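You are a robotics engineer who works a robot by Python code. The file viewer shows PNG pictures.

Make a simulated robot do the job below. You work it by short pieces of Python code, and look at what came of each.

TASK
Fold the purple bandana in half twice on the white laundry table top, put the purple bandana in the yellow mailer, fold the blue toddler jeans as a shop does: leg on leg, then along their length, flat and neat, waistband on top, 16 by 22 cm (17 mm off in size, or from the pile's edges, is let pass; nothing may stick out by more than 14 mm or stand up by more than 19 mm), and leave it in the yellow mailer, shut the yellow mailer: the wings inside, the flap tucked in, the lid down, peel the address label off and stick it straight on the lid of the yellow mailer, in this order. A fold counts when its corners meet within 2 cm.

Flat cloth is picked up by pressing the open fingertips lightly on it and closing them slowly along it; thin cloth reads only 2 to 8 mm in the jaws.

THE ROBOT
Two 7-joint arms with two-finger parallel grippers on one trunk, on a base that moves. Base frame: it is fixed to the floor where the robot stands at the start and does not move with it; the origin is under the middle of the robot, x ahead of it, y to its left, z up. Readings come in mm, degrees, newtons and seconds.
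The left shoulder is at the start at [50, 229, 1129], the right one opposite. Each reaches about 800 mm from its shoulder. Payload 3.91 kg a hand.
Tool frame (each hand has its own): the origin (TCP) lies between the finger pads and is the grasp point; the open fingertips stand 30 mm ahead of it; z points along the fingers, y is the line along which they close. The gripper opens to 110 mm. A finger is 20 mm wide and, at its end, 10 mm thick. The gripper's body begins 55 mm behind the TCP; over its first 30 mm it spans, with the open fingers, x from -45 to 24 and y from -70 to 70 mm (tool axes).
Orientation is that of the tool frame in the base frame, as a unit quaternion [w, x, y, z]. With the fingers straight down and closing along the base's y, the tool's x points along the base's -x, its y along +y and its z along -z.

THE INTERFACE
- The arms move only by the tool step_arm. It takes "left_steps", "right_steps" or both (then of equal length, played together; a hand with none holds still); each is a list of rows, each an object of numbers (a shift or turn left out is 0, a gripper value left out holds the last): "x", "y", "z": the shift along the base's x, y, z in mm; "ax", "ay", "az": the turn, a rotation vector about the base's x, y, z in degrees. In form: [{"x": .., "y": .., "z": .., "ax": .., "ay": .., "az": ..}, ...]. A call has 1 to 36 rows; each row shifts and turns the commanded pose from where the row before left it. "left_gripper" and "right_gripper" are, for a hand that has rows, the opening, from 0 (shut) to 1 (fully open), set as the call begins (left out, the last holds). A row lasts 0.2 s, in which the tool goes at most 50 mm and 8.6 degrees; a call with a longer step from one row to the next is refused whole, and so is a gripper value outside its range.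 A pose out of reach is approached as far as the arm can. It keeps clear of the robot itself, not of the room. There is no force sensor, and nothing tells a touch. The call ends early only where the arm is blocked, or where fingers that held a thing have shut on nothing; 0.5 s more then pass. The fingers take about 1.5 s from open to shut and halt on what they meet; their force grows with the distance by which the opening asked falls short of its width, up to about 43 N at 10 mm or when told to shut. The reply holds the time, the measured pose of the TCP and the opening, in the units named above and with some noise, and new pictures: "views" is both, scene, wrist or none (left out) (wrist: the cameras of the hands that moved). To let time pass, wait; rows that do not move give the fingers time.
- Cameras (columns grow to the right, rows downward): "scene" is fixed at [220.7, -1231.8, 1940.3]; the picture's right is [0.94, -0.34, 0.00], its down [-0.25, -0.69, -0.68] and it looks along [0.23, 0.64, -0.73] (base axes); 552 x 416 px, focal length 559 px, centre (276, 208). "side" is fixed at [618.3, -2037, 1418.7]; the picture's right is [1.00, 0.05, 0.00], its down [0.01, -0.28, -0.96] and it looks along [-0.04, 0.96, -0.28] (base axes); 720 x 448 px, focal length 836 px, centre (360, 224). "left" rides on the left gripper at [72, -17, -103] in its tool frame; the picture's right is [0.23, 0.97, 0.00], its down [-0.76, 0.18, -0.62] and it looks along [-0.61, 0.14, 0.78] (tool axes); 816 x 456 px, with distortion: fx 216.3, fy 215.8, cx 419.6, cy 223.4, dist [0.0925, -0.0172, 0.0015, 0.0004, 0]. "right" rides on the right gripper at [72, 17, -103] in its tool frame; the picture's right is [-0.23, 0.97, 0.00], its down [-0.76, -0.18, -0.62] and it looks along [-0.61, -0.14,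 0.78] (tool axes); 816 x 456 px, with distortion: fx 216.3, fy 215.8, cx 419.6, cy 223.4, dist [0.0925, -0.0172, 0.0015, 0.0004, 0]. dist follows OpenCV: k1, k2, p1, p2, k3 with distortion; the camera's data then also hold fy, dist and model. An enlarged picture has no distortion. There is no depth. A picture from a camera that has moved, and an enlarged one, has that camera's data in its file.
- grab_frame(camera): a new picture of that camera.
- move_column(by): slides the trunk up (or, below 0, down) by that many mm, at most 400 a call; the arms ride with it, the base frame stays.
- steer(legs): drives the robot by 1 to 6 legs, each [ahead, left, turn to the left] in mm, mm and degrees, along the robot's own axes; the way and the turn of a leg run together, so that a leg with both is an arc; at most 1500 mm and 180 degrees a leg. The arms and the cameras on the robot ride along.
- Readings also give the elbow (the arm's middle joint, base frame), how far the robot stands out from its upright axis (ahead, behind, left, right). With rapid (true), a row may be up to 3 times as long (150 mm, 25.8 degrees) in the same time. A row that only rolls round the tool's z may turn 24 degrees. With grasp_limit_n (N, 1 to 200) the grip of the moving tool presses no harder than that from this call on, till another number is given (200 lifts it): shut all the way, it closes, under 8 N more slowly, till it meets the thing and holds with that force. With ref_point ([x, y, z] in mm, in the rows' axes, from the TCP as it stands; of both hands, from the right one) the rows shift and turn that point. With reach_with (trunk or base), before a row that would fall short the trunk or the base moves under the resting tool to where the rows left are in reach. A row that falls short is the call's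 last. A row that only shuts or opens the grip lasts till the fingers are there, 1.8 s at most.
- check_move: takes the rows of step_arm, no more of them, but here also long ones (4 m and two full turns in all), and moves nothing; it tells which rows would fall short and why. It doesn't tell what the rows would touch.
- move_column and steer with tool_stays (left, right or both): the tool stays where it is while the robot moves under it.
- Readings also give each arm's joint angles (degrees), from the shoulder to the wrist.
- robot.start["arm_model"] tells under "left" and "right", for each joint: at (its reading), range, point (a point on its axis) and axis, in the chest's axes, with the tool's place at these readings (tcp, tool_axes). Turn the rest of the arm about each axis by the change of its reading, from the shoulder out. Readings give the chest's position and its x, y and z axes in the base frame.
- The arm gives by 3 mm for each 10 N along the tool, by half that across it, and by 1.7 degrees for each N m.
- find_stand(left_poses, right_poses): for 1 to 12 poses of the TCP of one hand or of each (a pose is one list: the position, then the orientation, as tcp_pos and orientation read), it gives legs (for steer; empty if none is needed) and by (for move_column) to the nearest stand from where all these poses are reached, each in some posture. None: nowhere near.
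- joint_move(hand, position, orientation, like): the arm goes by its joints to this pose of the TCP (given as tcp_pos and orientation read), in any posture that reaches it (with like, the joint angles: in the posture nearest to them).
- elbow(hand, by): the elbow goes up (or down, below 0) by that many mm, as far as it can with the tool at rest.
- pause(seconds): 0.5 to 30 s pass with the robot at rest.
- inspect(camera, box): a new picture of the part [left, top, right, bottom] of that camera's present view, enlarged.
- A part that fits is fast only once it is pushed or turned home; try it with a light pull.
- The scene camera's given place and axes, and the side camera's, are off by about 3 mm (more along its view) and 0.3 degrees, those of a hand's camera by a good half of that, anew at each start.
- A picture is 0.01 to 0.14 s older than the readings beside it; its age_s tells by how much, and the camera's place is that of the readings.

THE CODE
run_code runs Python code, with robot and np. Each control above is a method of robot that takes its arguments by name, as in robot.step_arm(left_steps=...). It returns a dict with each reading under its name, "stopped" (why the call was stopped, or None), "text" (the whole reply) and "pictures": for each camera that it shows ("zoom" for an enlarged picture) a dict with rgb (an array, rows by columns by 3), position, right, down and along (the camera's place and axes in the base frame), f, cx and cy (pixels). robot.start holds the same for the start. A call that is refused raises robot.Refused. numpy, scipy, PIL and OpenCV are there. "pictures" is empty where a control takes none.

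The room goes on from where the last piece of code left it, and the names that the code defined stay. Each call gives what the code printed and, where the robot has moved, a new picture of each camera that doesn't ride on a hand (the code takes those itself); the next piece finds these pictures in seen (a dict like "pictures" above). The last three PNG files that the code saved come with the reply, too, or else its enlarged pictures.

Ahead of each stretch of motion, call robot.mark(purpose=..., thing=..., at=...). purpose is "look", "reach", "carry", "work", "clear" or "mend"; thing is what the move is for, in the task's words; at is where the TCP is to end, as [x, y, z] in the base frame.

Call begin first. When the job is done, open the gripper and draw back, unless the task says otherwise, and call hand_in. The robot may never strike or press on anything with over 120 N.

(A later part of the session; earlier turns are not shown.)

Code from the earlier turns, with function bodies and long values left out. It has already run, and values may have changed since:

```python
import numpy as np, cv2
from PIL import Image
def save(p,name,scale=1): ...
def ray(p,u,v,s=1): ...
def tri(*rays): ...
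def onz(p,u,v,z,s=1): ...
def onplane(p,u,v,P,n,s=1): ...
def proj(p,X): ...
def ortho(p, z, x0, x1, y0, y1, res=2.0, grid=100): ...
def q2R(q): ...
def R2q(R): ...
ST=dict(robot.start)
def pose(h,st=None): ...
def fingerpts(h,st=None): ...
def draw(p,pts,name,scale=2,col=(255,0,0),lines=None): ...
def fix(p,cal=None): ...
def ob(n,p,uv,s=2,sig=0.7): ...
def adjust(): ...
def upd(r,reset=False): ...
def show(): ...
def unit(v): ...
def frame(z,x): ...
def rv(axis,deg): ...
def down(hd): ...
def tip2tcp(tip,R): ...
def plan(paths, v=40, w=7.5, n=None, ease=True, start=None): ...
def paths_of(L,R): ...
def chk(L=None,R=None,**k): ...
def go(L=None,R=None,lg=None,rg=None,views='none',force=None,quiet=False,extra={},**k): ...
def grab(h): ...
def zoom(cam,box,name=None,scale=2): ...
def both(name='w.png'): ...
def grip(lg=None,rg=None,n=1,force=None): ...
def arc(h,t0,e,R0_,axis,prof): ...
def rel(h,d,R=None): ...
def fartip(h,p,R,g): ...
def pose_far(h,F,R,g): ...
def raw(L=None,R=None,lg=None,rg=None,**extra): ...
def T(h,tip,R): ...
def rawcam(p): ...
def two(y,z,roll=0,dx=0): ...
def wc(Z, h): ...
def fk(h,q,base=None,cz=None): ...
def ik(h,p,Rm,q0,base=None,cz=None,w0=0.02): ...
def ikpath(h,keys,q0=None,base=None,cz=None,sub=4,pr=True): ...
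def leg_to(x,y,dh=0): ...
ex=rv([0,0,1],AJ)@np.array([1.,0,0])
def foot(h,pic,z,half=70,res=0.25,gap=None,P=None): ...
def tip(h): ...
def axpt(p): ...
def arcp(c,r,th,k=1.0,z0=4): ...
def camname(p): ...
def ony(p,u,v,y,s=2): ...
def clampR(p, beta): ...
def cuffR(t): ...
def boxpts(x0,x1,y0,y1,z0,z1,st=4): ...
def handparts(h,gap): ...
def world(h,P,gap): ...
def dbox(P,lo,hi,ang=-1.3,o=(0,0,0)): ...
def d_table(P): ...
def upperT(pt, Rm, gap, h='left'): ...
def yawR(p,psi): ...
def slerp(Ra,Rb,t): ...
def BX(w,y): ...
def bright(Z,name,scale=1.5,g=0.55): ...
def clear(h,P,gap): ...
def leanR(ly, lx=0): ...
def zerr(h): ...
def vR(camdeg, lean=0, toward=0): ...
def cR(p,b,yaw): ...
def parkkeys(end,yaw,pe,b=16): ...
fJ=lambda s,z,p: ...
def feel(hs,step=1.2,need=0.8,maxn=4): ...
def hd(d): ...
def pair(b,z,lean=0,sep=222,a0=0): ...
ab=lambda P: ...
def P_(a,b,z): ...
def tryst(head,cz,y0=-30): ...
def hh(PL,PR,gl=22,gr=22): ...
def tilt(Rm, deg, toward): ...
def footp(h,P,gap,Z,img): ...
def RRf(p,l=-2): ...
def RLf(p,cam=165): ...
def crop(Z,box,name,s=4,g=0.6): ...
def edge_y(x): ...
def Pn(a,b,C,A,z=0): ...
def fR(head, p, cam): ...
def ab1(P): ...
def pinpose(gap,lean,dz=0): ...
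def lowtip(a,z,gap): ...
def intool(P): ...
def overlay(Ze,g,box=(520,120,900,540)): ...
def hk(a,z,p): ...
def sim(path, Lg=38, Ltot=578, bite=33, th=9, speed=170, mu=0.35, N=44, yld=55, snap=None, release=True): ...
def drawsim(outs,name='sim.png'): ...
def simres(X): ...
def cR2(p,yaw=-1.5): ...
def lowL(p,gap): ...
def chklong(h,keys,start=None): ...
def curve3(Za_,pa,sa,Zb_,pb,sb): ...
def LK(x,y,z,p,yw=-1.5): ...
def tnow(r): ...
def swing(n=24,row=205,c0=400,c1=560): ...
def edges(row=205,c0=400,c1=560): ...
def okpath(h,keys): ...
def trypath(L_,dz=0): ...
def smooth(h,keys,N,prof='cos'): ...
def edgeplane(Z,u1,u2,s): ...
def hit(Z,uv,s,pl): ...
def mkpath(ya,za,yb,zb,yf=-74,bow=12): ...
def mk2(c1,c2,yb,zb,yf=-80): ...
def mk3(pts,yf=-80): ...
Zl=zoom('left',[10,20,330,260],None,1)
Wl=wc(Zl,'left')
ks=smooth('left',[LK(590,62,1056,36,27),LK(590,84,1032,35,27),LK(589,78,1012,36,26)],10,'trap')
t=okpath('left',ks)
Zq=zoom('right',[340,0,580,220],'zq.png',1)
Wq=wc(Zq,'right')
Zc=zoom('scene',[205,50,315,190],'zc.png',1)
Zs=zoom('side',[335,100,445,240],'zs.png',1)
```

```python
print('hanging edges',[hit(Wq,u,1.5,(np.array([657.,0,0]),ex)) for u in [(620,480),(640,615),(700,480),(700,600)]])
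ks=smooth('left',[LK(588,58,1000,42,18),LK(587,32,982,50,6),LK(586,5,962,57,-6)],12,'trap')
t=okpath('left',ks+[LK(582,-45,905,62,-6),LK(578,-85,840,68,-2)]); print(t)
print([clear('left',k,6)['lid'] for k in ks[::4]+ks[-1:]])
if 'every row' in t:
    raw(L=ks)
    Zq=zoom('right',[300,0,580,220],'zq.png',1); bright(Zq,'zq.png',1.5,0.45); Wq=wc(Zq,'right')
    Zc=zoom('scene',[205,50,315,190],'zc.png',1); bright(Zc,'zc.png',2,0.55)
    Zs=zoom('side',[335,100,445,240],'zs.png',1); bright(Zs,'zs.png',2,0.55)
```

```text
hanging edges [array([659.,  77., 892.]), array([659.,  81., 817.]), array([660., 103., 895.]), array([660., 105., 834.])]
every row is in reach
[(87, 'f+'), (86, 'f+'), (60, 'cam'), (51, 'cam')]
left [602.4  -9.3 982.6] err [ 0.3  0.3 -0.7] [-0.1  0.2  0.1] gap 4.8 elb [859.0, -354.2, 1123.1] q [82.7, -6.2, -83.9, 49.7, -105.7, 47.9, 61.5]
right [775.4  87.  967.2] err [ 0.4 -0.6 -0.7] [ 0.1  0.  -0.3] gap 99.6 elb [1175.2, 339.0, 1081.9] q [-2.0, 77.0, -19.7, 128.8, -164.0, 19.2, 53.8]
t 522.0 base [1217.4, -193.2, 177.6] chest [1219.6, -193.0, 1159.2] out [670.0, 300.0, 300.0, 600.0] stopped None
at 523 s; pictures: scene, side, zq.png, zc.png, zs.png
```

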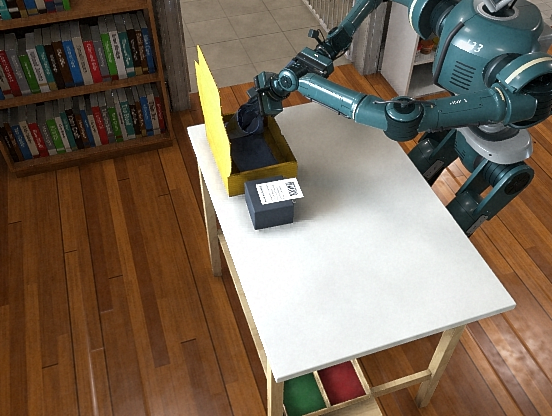

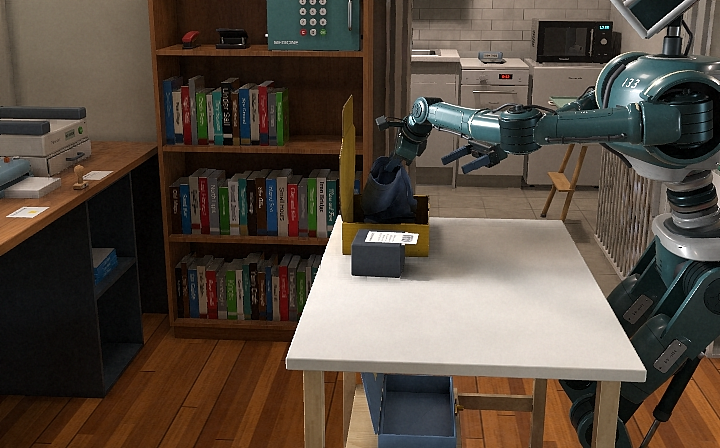

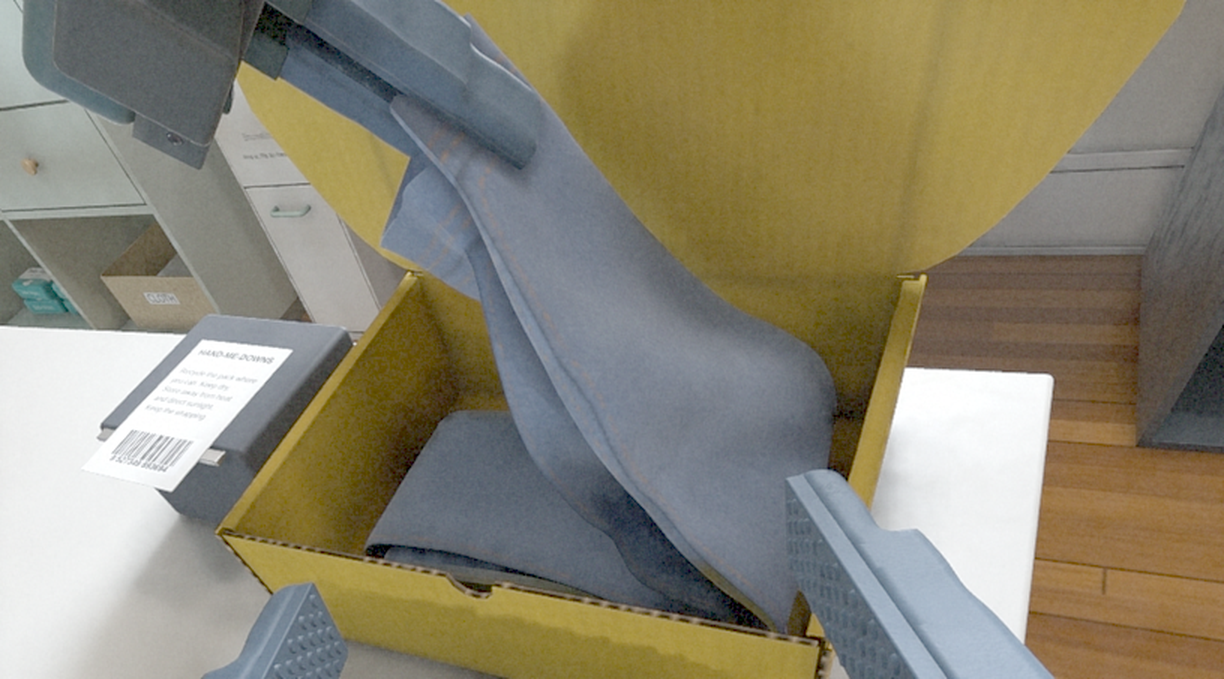

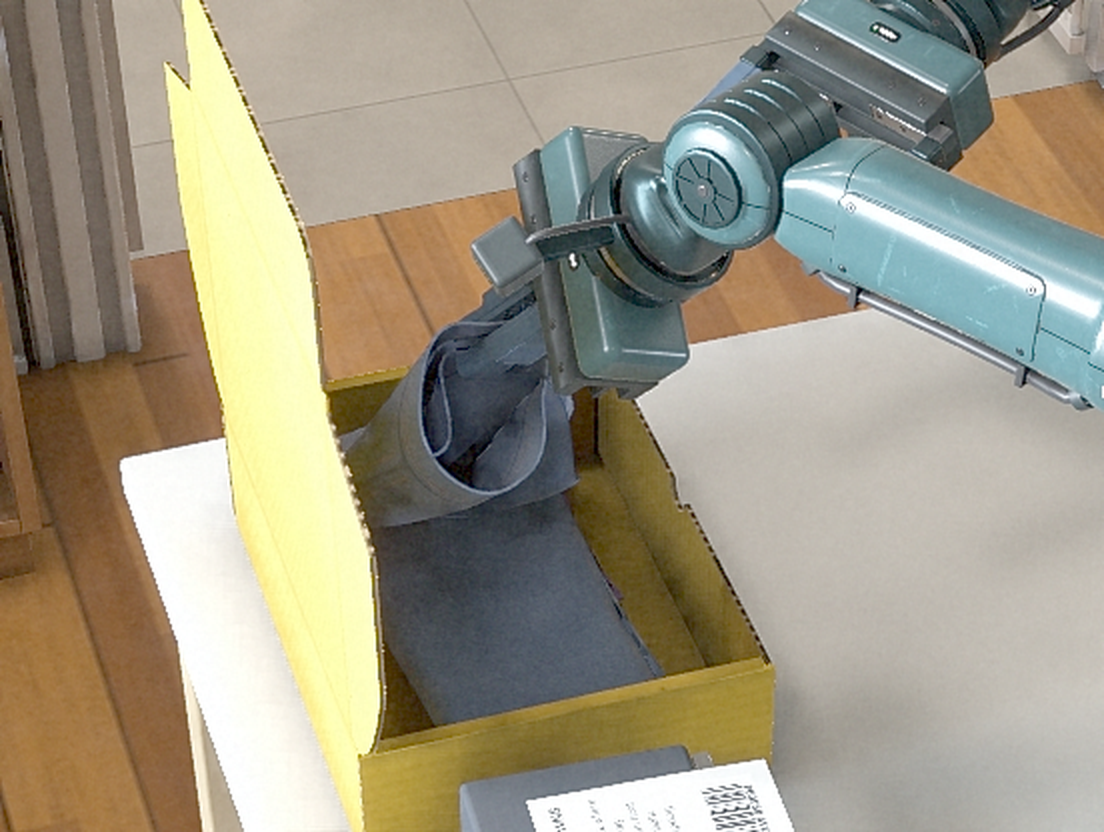

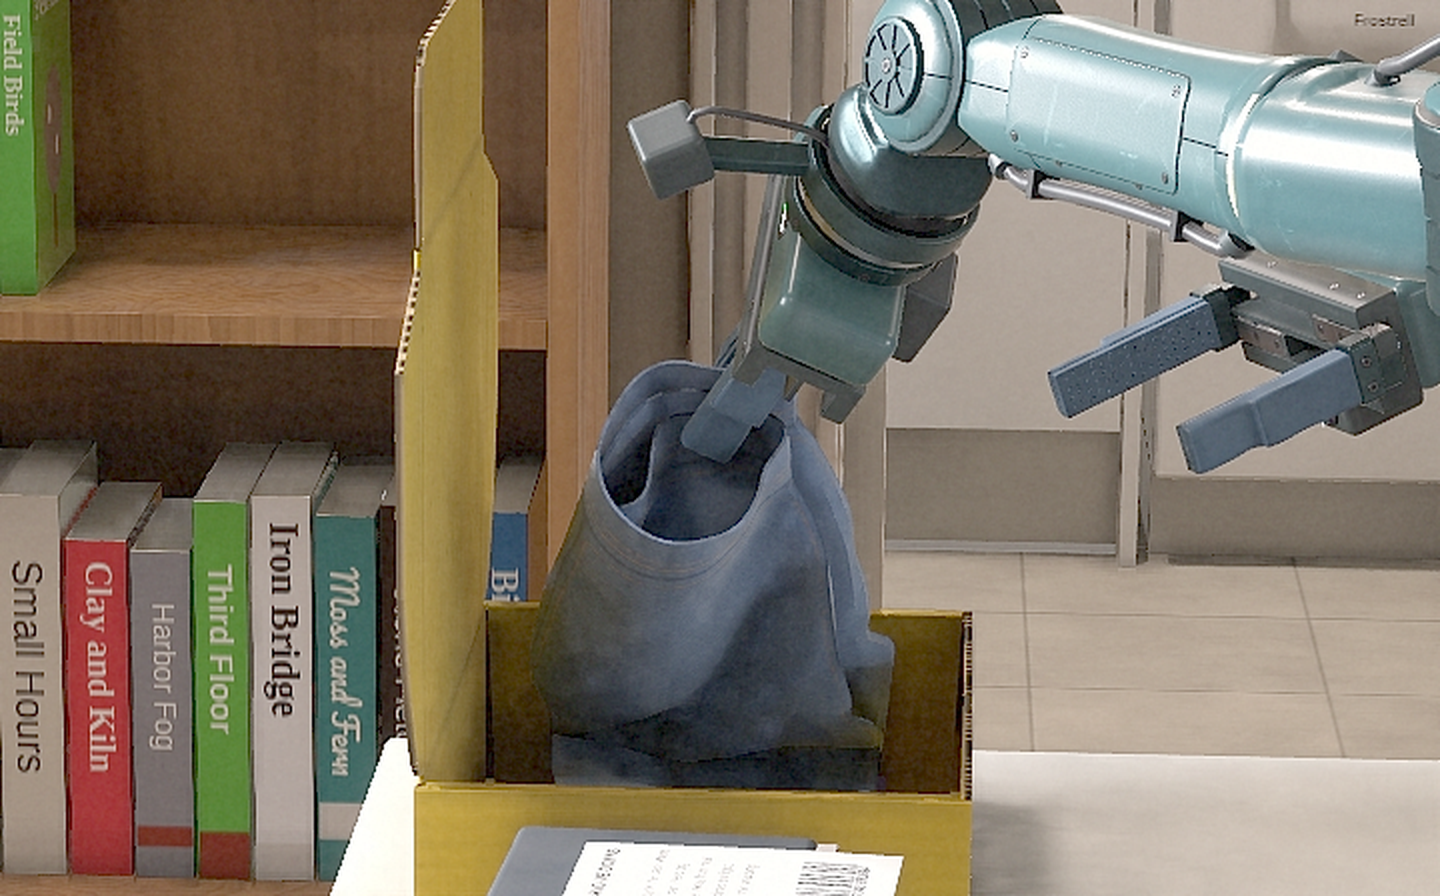

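```python
Zl=zoom('left',[180,0,560,300],'zl.png',1); bright(Zl,'zl.png',1.5,0.45); Wl=wc(Zl,'left')
t=tip('left'); print(t)
side_edge=[(715,368),(670,362),(630,385),(605,425),(597,455),(610,495),(645,530),(690,543),(730,528),(760,480),(783,430),(790,405)]
for o in curve3(Zc,[(490,320),(450,325),(428,355),(421,400),(432,455),(460,483),(495,493),(530,472),(545,430),(545,385)],2,Zs,side_edge,2): print(o,(o[0]-t).round())
print('crotch',tri(ray(Zs,535,670,2),ray(Wq,815,360,1.5)))
```

```text
[586.203971     5.18644385 961.31717805]
(array([609.5,  52.8, 941.1]), [0.0, 0.0]) [ 23.  48. -20.]
(array([570.6, -11.7, 993.2]), [0.0, 0.0]) [-16. -17.  32.]
(array([586.3,  87.1, 900.9]), [0.0, 0.0]) [  0.  82. -60.]
(array([568.7,  40.3, 911.4]), [0.0, 0.0]) [-18.  35. -50.]
(array([548.9, -46.9, 948.6]), [0.1, 0.1]) [-37. -52. -13.]
(array([547. , -98.8, 972.5]), [0.0, 0.0]) [ -39. -104.   11.]
(array([ 550.9, -140.4,  998. ]), [0.0, 0.0]) [ -35. -146.   37.]
(array([ 563.1, -153.7, 1016.6]), [0.1, 0.1]) [ -23. -159.   55.]
(array([603.5, -50.7, 951.6]), [0.1, 0.1]) [ 17. -56. -10.]
(array([610.5, -30.7, 961.7]), [0.0, 0.0]) [ 24. -36.   0.]
crotch (array([515. , 100.3, 836.5]), [3.1, 3.1])
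at 523 s; pictures: zl.png
```

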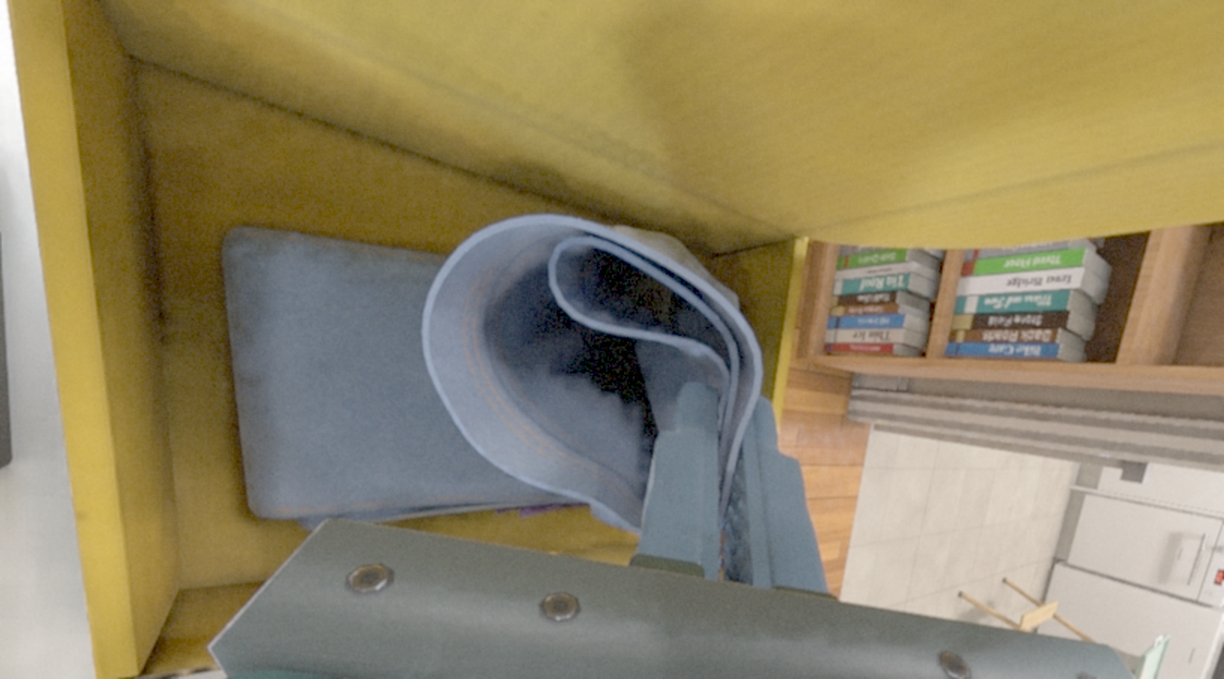

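```python
print(tip('left'), tip('right'), ST.keys() if hasattr(ST,'keys') else ST)
Z1=zoom('right',[300,30,560,240],'a.png',1)
Z2=zoom('scene',[230,130,380,250],'b.png',1)
```

```text
[586.203971     5.18644385 961.31717805] [748.29449303  73.52404098 949.31968863] dict_keys(['stopped', 'text', 'time', 'left_tcp_pos', 'left_orientation', 'left_finger_gap', 'left_joint angles', 'left_elbow', 'right_tcp_pos', 'right_orientation', 'right_finger_gap', 'right_joint angles', 'right_elbow', 'trunk travel left (down, up)', 'robot x, y, heading', 'stands out', 'chest position', 'chest axes', 'pictures', 'arm_model', "left joints allow a turn about the tool's z of", "right joints allow a turn about the tool's z of", 'stopped in leg 1', 'cut short', 'stopped in leg 2'])
at 523 s; pictures: a.png, b.png
```

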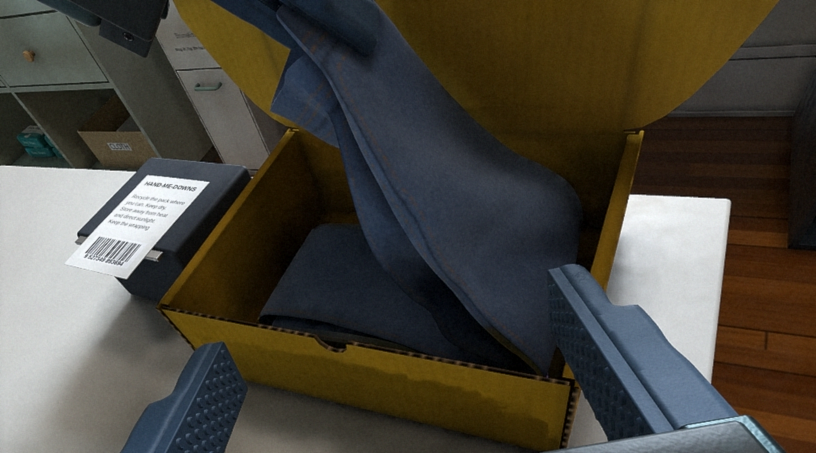

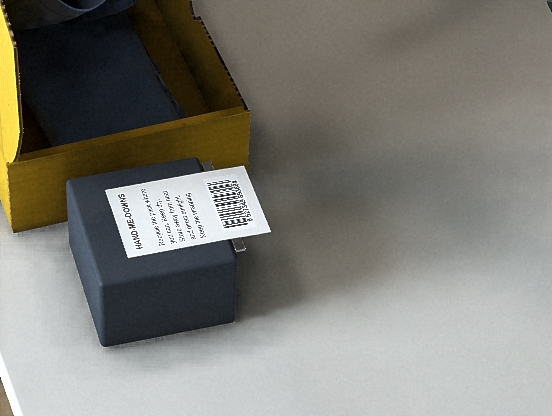

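```python
Z1=zoom('scene',[190,60,340,180],'a.png',2)
Z2=zoom('side',[250,100,450,280],'b.png',1)
Z3=grab('left') if 'grab' in globals() else None
import inspect as _insp
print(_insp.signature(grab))
print(type(Z3))
```

```text
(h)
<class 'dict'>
at 523 s; pictures: a.png, b.png
```

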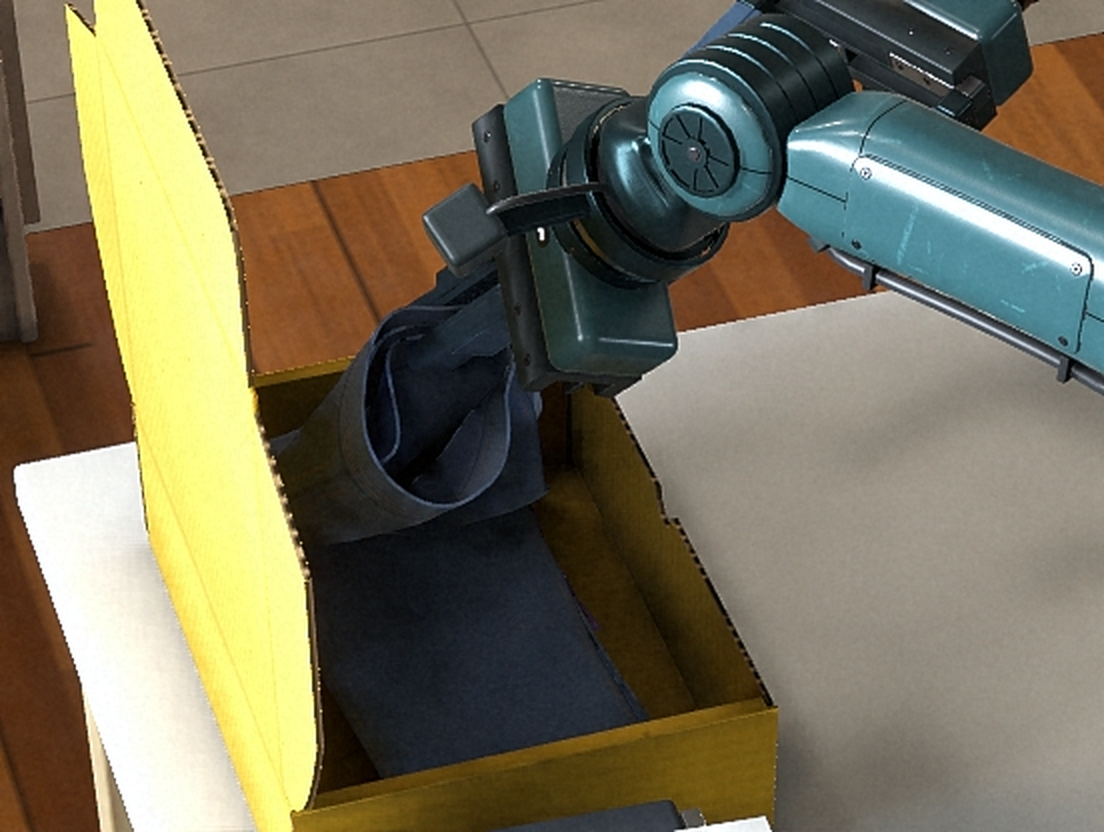

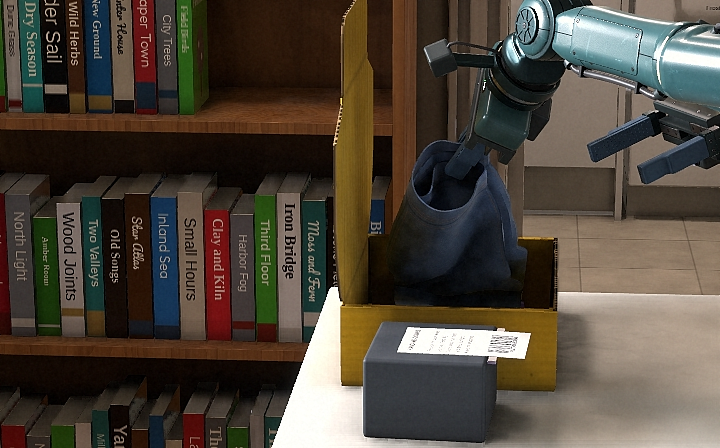

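```python
Zs=zoom('scene',[226,92,278,140],None,1); bright(Zs,'a.png',2,0.55)
Zd=zoom('side',[352,148,408,204],None,1); bright(Zd,'b.png',2,0.55)
Zl=grab('left'); bright(Zl,'c.png',1.5,0.55)
print(Zs['rgb'].shape,Zd['rgb'].shape)
```

```text
(416, 552, 3) (448, 720, 3)
at 523 s; pictures: a.png, b.png, c.png
```

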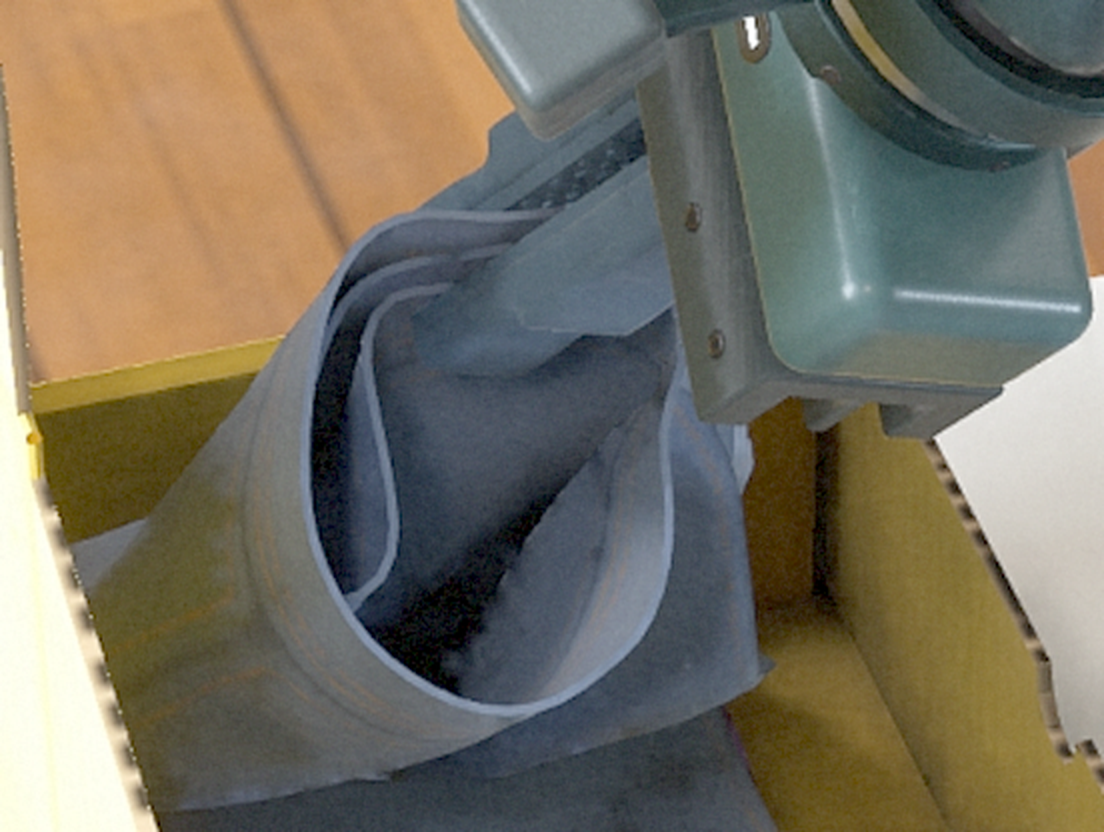

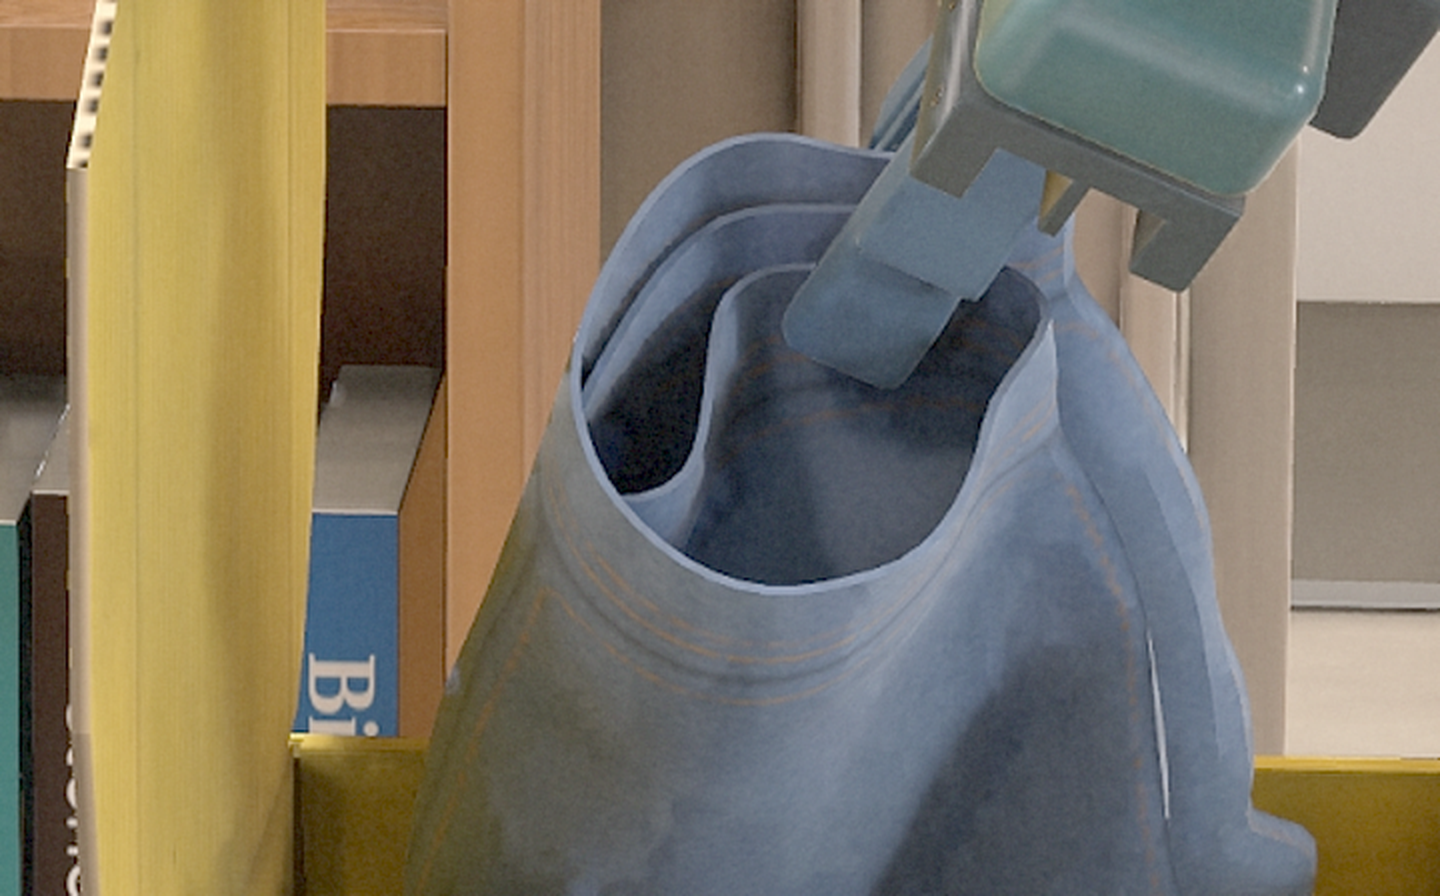

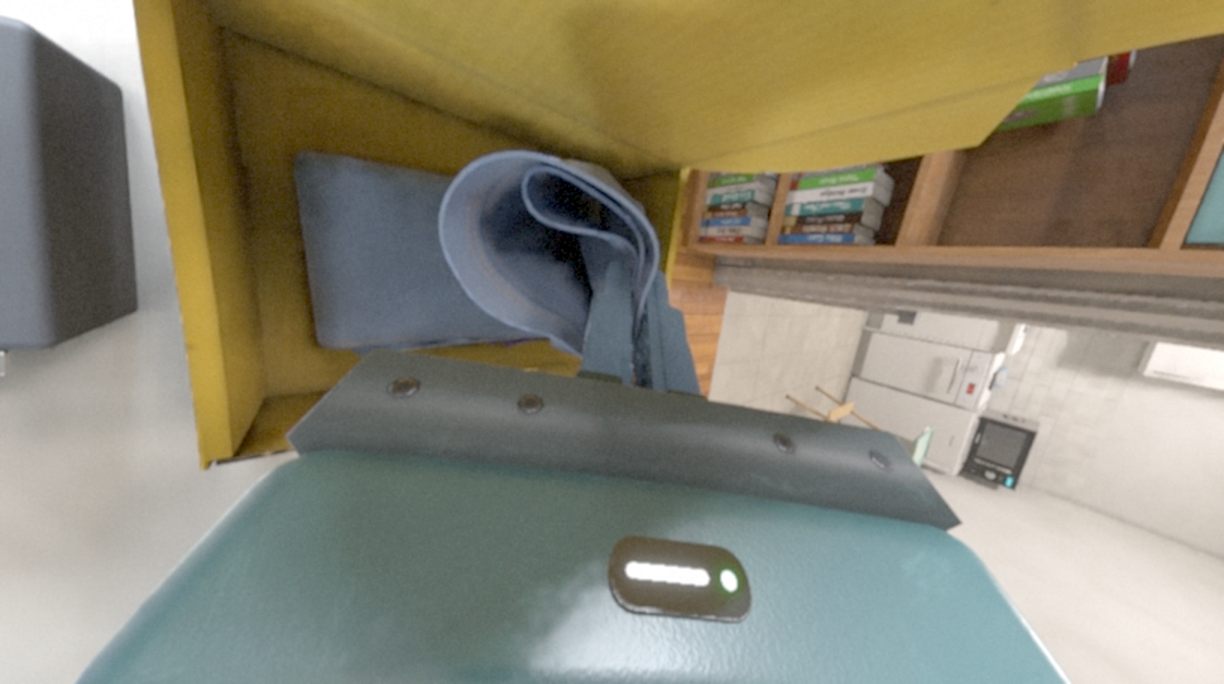

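```python
for k in [LK(586,5,962,57,-6),LK(572,-45,905,55,-6),LK(572,-45,905,50,-6),LK(572,-45,905,45,-6),LK(568,-62,880,50,-6),LK(568,-62,880,55,-6),LK(572,-78,850,58,-4),LK(572,-78,850,62,-4),LK(575,-85,825,68,-2),LK(575,-85,825,72,-2)]:
    print(np.round(k[0]), clear('left',k,5))
print(okpath('left',[LK(578,-20,935,53,-6),LK(572,-45,905,50,-6),LK(568,-62,880,52,-6)])[:600])
import inspect as _i
```

```text
[602. -10. 983.] {'wall-y': (132, 'rail'), 'wall+y': (151, 'f+'), 'front': (126, 'f-'), 'lid': (51, 'cam'), 'disp': (156, 'rail')}
[588. -60. 926.] {'wall-y': (65, 'rail'), 'wall+y': (166, 'f+'), 'front': (86, 'rail'), 'lid': (36, 'cam'), 'disp': (79, 'rail')}
[588. -62. 924.] {'wall-y': (58, 'rail'), 'wall+y': (166, 'f+'), 'front': (81, 'rail'), 'lid': (35, 'cam'), 'disp': (72, 'rail')}
[588. -64. 923.] {'wall-y': (51, 'rail'), 'wall+y': (167, 'f+'), 'front': (76, 'rail'), 'lid': (34, 'cam'), 'disp': (65, 'rail')}
[584. -79. 899.] {'wall-y': (34, 'rail'), 'wall+y': (177, 'f+'), 'front': (63, 'back'), 'lid': (31, 'cam'), 'disp': (42, 'rail')}
[584. -77. 901.] {'wall-y': (41, 'rail'), 'wall+y': (177, 'f+'), 'front': (66, 'back'), 'lid': (32, 'cam'), 'disp': (49, 'rail')}
[589. -92. 872.] {'wall-y': (17, 'f-'), 'wall+y': (191, 'f+'), 'front': (41, 'back'), 'lid': (41, 'cam'), 'disp': (20, 'rail')}
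[589. -90. 872.] {'wall-y': (19, 'f-'), 'wall+y': (191, 'f+'), 'front': (43, 'back'), 'lid': (42, 'cam'), 'disp': (26, 'rail')}
[592. -94. 849.] {'wall-y': (7, 'f-'), 'wall+y': (191, 'rail'), 'front': (27, 'back'), 'lid': (49, 'cam'), 'disp': (10, 'rail')}
[593. -92. 849.] {'wall-y': (10, 'f-'), 'wall+y': (185, 'rail'), 'front': (28, 'back'), 'lid': (50, 'cam'), 'disp': (16, 'rail')}
every row is in reach
at 523 s; pictures: scene, side
```

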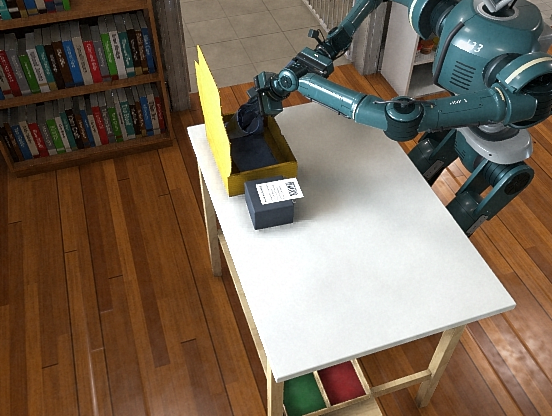

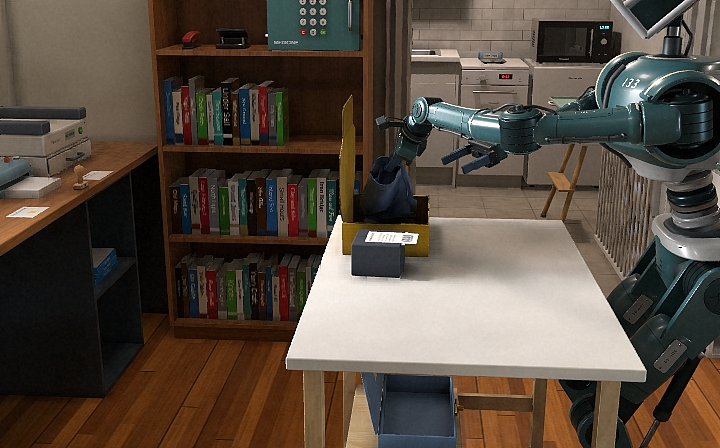

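```python
robot.mark(purpose='work', thing='blue toddler jeans', at=[588,-63,924])
keys=[LK(579,-22,936,52,-6),LK(572,-45,905,48,-6)]
print(okpath('left',keys)[:200])
P=smooth('left',keys,9,'cos')
r=raw(L=P)
print(tip('left'), ST['left_finger_gap'], ST['left_joint angles'])
Zr=zoom('right',[300,60,560,270],None,1); bright(Zr,'a.png',1.4,0.6)
Zs=zoom('scene',[215,100,305,190],None,1); bright(Zs,'b.png',2,0.55)
Zl=grab('left'); bright(Zl,'c.png',1.5,0.55)
```

```text
every row is in reach
left [587.7 -62.  923.1] err [ 0.1  0.8 -0.7] [-0.1 -0.2  0.2] gap 4.8 elb [863.1, -408.9, 1071.0] q [73.0, 3.9, -80.8, 54.6, -101.5, 37.6, 52.8]
right [775.4  87.1 967.2] err [ 0.4 -0.5 -0.7] [ 0.2  0.1 -0.3] gap 99.6 elb [1174.9, 339.1, 1083.2] q [-2.0, 77.0, -19.7, 128.8, -164.0, 19.2, 53.8]
t 524.6 base [1217.4, -193.2, 177.6] chest [1219.6, -192.9, 1159.2] out [680.0, 300.0, 300.0, 600.0] stopped None
[572.03731447 -44.28864912 904.22979105] 4.8 [73.0, 3.9, -80.8, 54.6, -101.5, 37.6, 52.8]
at 525 s; pictures: scene, side, a.png, b.png, c.png
```

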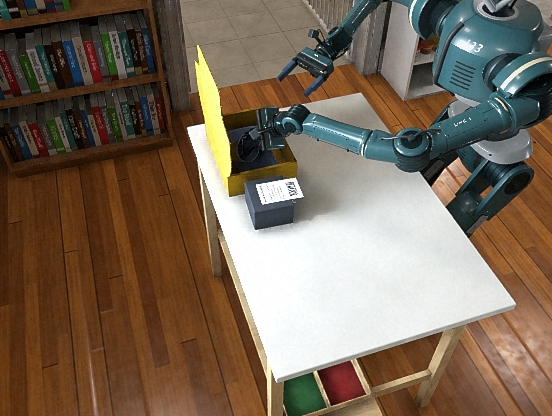

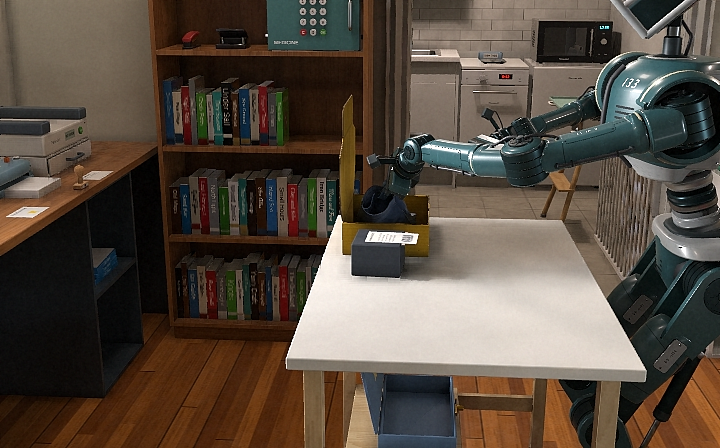

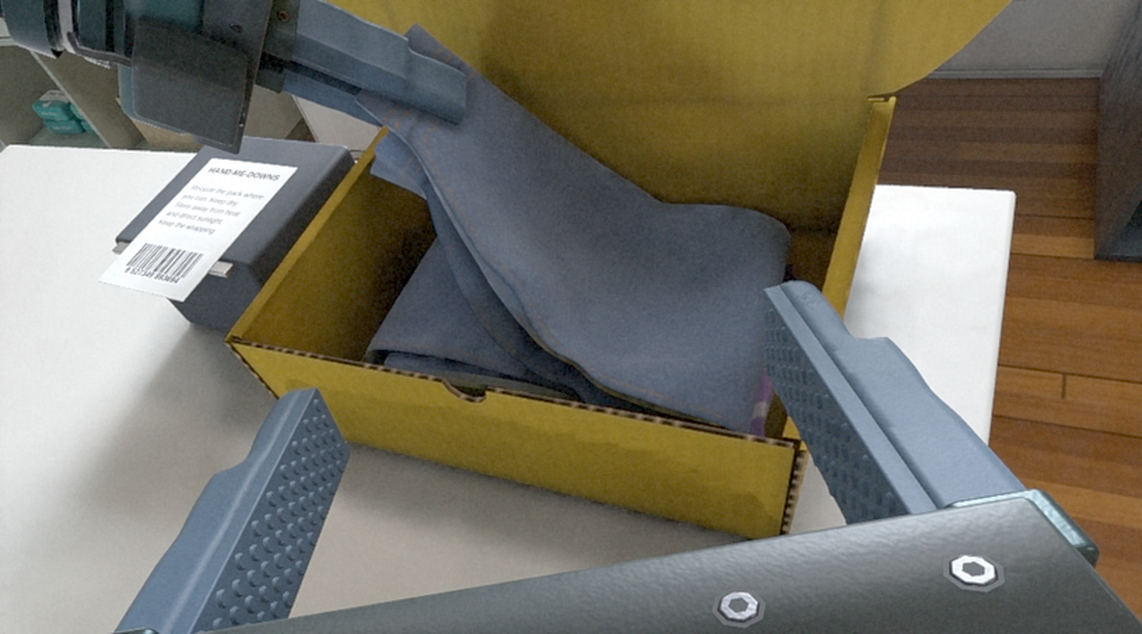

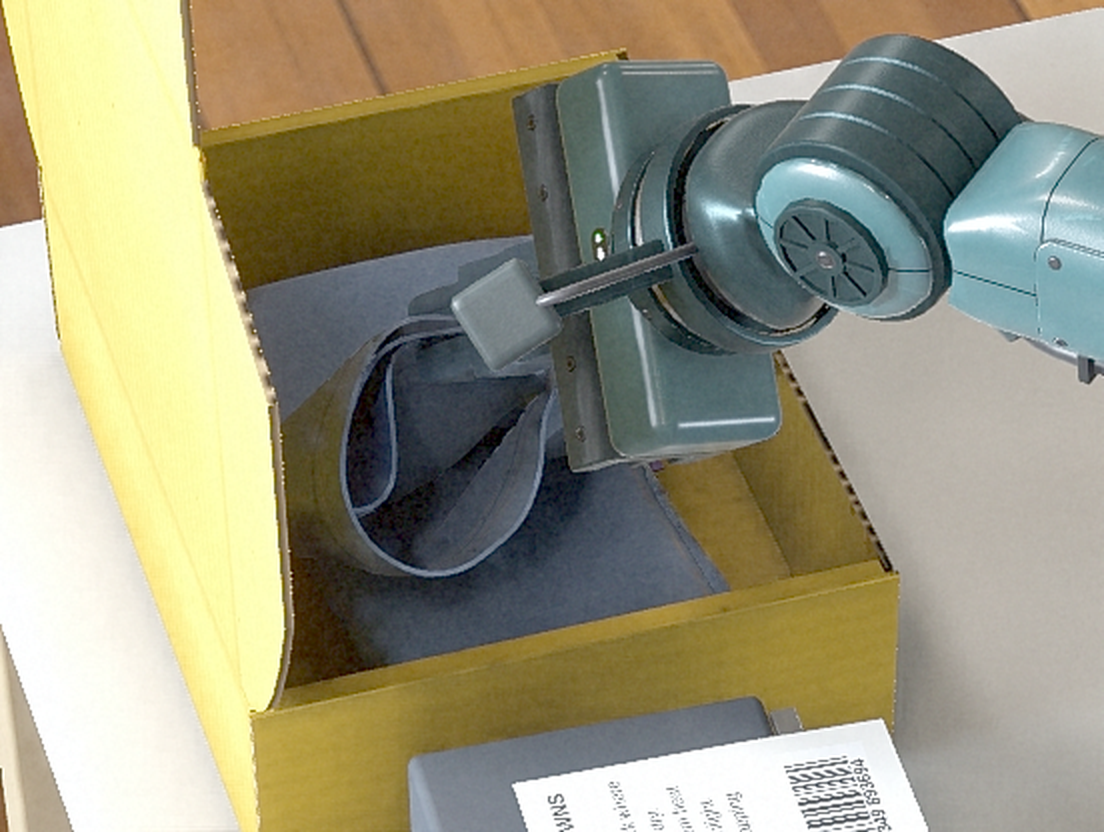

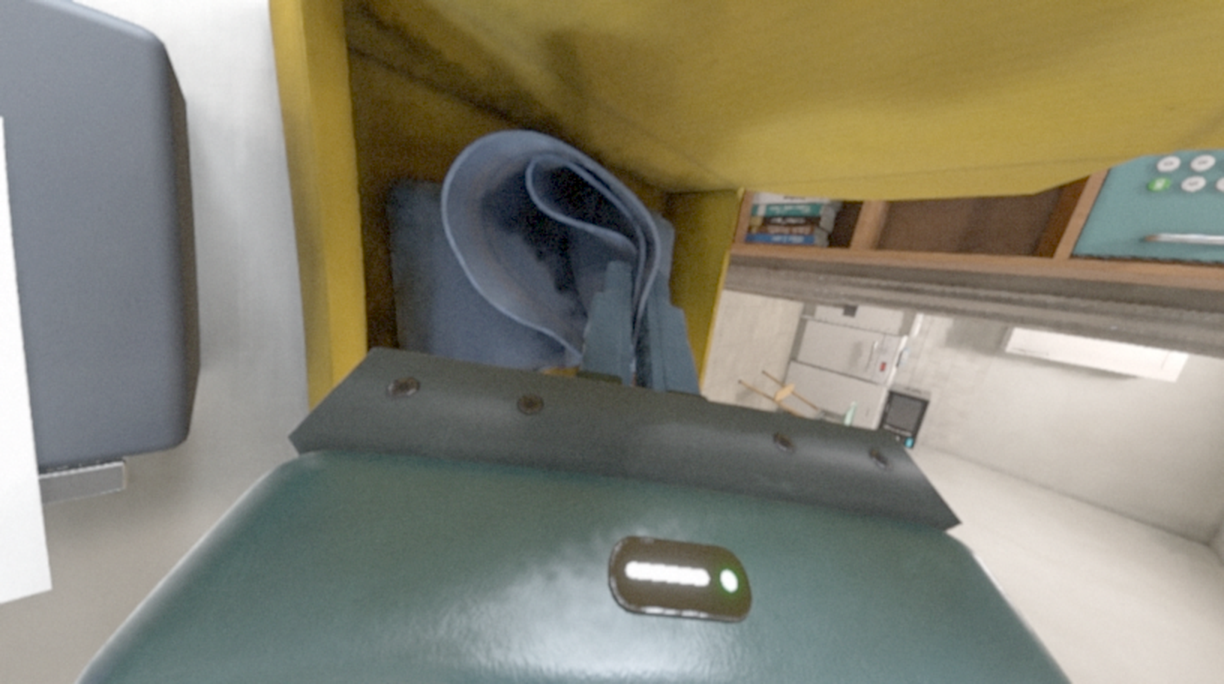

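```python
for uv in [(790,235),(783,275),(765,340),(755,400),(751,425)]:
    print('R',uv,[np.round(onz(Zr,*uv,z,1.4)) for z in (800,812,825)])
for uv in [(250,288),(330,268),(420,248),(525,238)]:
    print('S',uv,[np.round(onz(Zs,*uv,z,2)) for z in (812,825,835)])
for uv in [(385,300),(370,345),(410,275),(432,245)]:
    print('R fold1',uv,[np.round(onz(Zr,*uv,z,1.4)) for z in (790,800)])
Zd=zoom('side',[345,175,425,230],None,1); bright(Zd,'a.png',2,0.55)
Zr2=zoom('right',[360,90,500,230],None,1); bright(Zr2,'b.png',1.6,0.5)
```

```text
R (790, 235) [array([510., 104., 800.]), array([525., 105., 812.]), array([540., 106., 825.])]
R (783, 275) [array([542., 105., 800.]), array([554., 106., 812.]), array([568., 108., 825.])]
R (765, 340) [array([588., 105., 800.]), array([599., 106., 812.]), array([611., 107., 825.])]
R (755, 400) [array([626., 107., 800.]), array([636., 108., 812.]), array([646., 110., 825.])]
R (751, 425) [array([641., 108., 800.]), array([650., 109., 812.]), array([659., 111., 825.])]
S (250, 288) [array([550., 108., 812.]), array([546.,  92., 825.]), array([543.,  80., 835.])]
S (330, 268) [array([578., 109., 812.]), array([574.,  93., 825.]), array([571.,  82., 835.])]
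S (420, 248) [array([611., 109., 812.]), array([606.,  93., 825.]), array([603.,  82., 835.])]
S (525, 238) [array([646., 102., 812.]), array([642.,  87., 825.]), array([638.,  75., 835.])]
R fold1 (385, 300) [array([ 581., -134.,  790.]), array([ 590., -124.,  800.])]
R fold1 (370, 345) [array([ 619., -125.,  790.]), array([ 626., -116.,  800.])]
R fold1 (410, 275) [array([ 558., -126.,  790.]), array([ 568., -117.,  800.])]
R fold1 (432, 245) [array([ 529., -123.,  790.]), array([ 540., -114.,  800.])]
at 525 s; pictures: a.png, b.png
```

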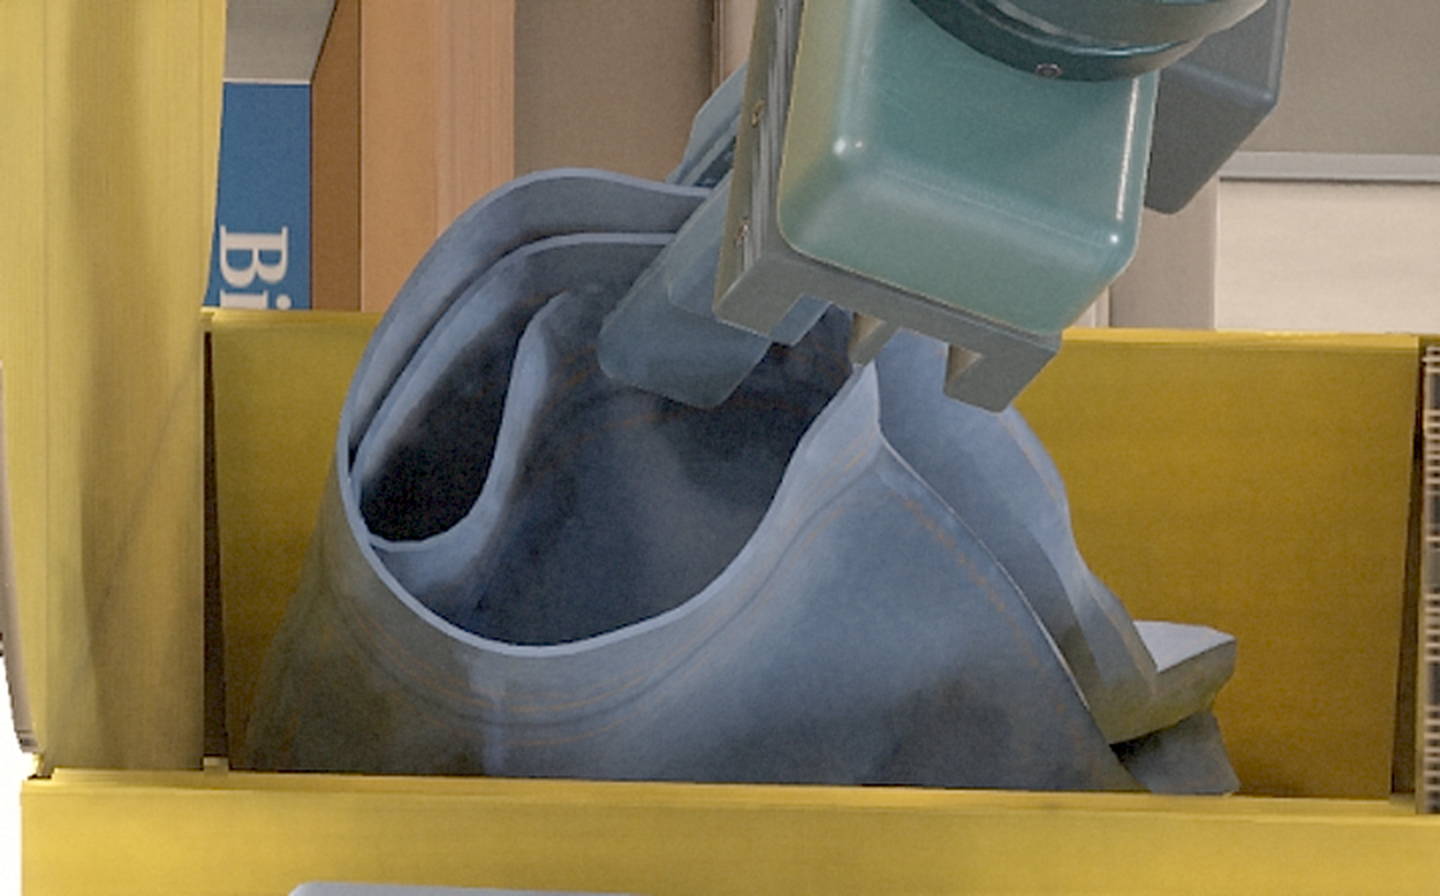

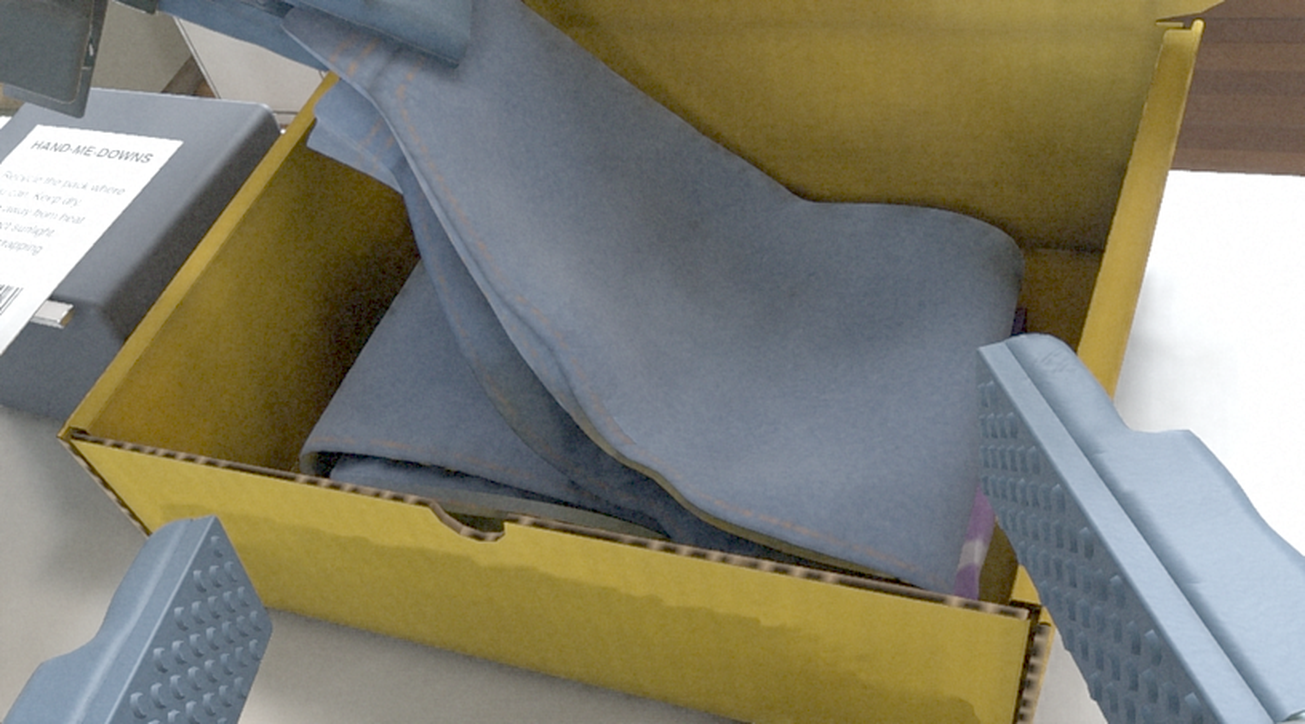

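```python
print(tri(ray(Zr2,308,148,1.6),ray(Zd,560,652,2)))
print(tri(ray(Zs,432,575,2),ray(Zd,530,655,2)))
print(tri(ray(Zs,345,470,2),ray(Zd,343,440,2)))
print(tri(ray(Zs,550,390,2),ray(Zd,870,365,2)))
print(tri(ray(Zs,358,512,2),ray(Zd,372,543,2)))
print('top side seam at waist',[np.round(ony(Zr2,285,25,y,1.6)) for y in (-55,-62,-70)])
```

```text
(array([ 559.2, -115. ,  870.4]), [2.7, 2.7])
(array([ 550.1, -107.2,  868.3]), [2.9, 2.9])
(array([525.8, -87.4, 897.7]), [1.9, 1.9])
(array([599. , -78.2, 905.2]), [3.4, 3.4])
(array([529.4, -89.3, 882. ]), [0.9, 0.9])
top side seam at waist [array([617., -55., 942.]), array([609., -62., 937.]), array([599., -70., 931.])]
at 525 s; pictures: none, as the robot has not moved
```

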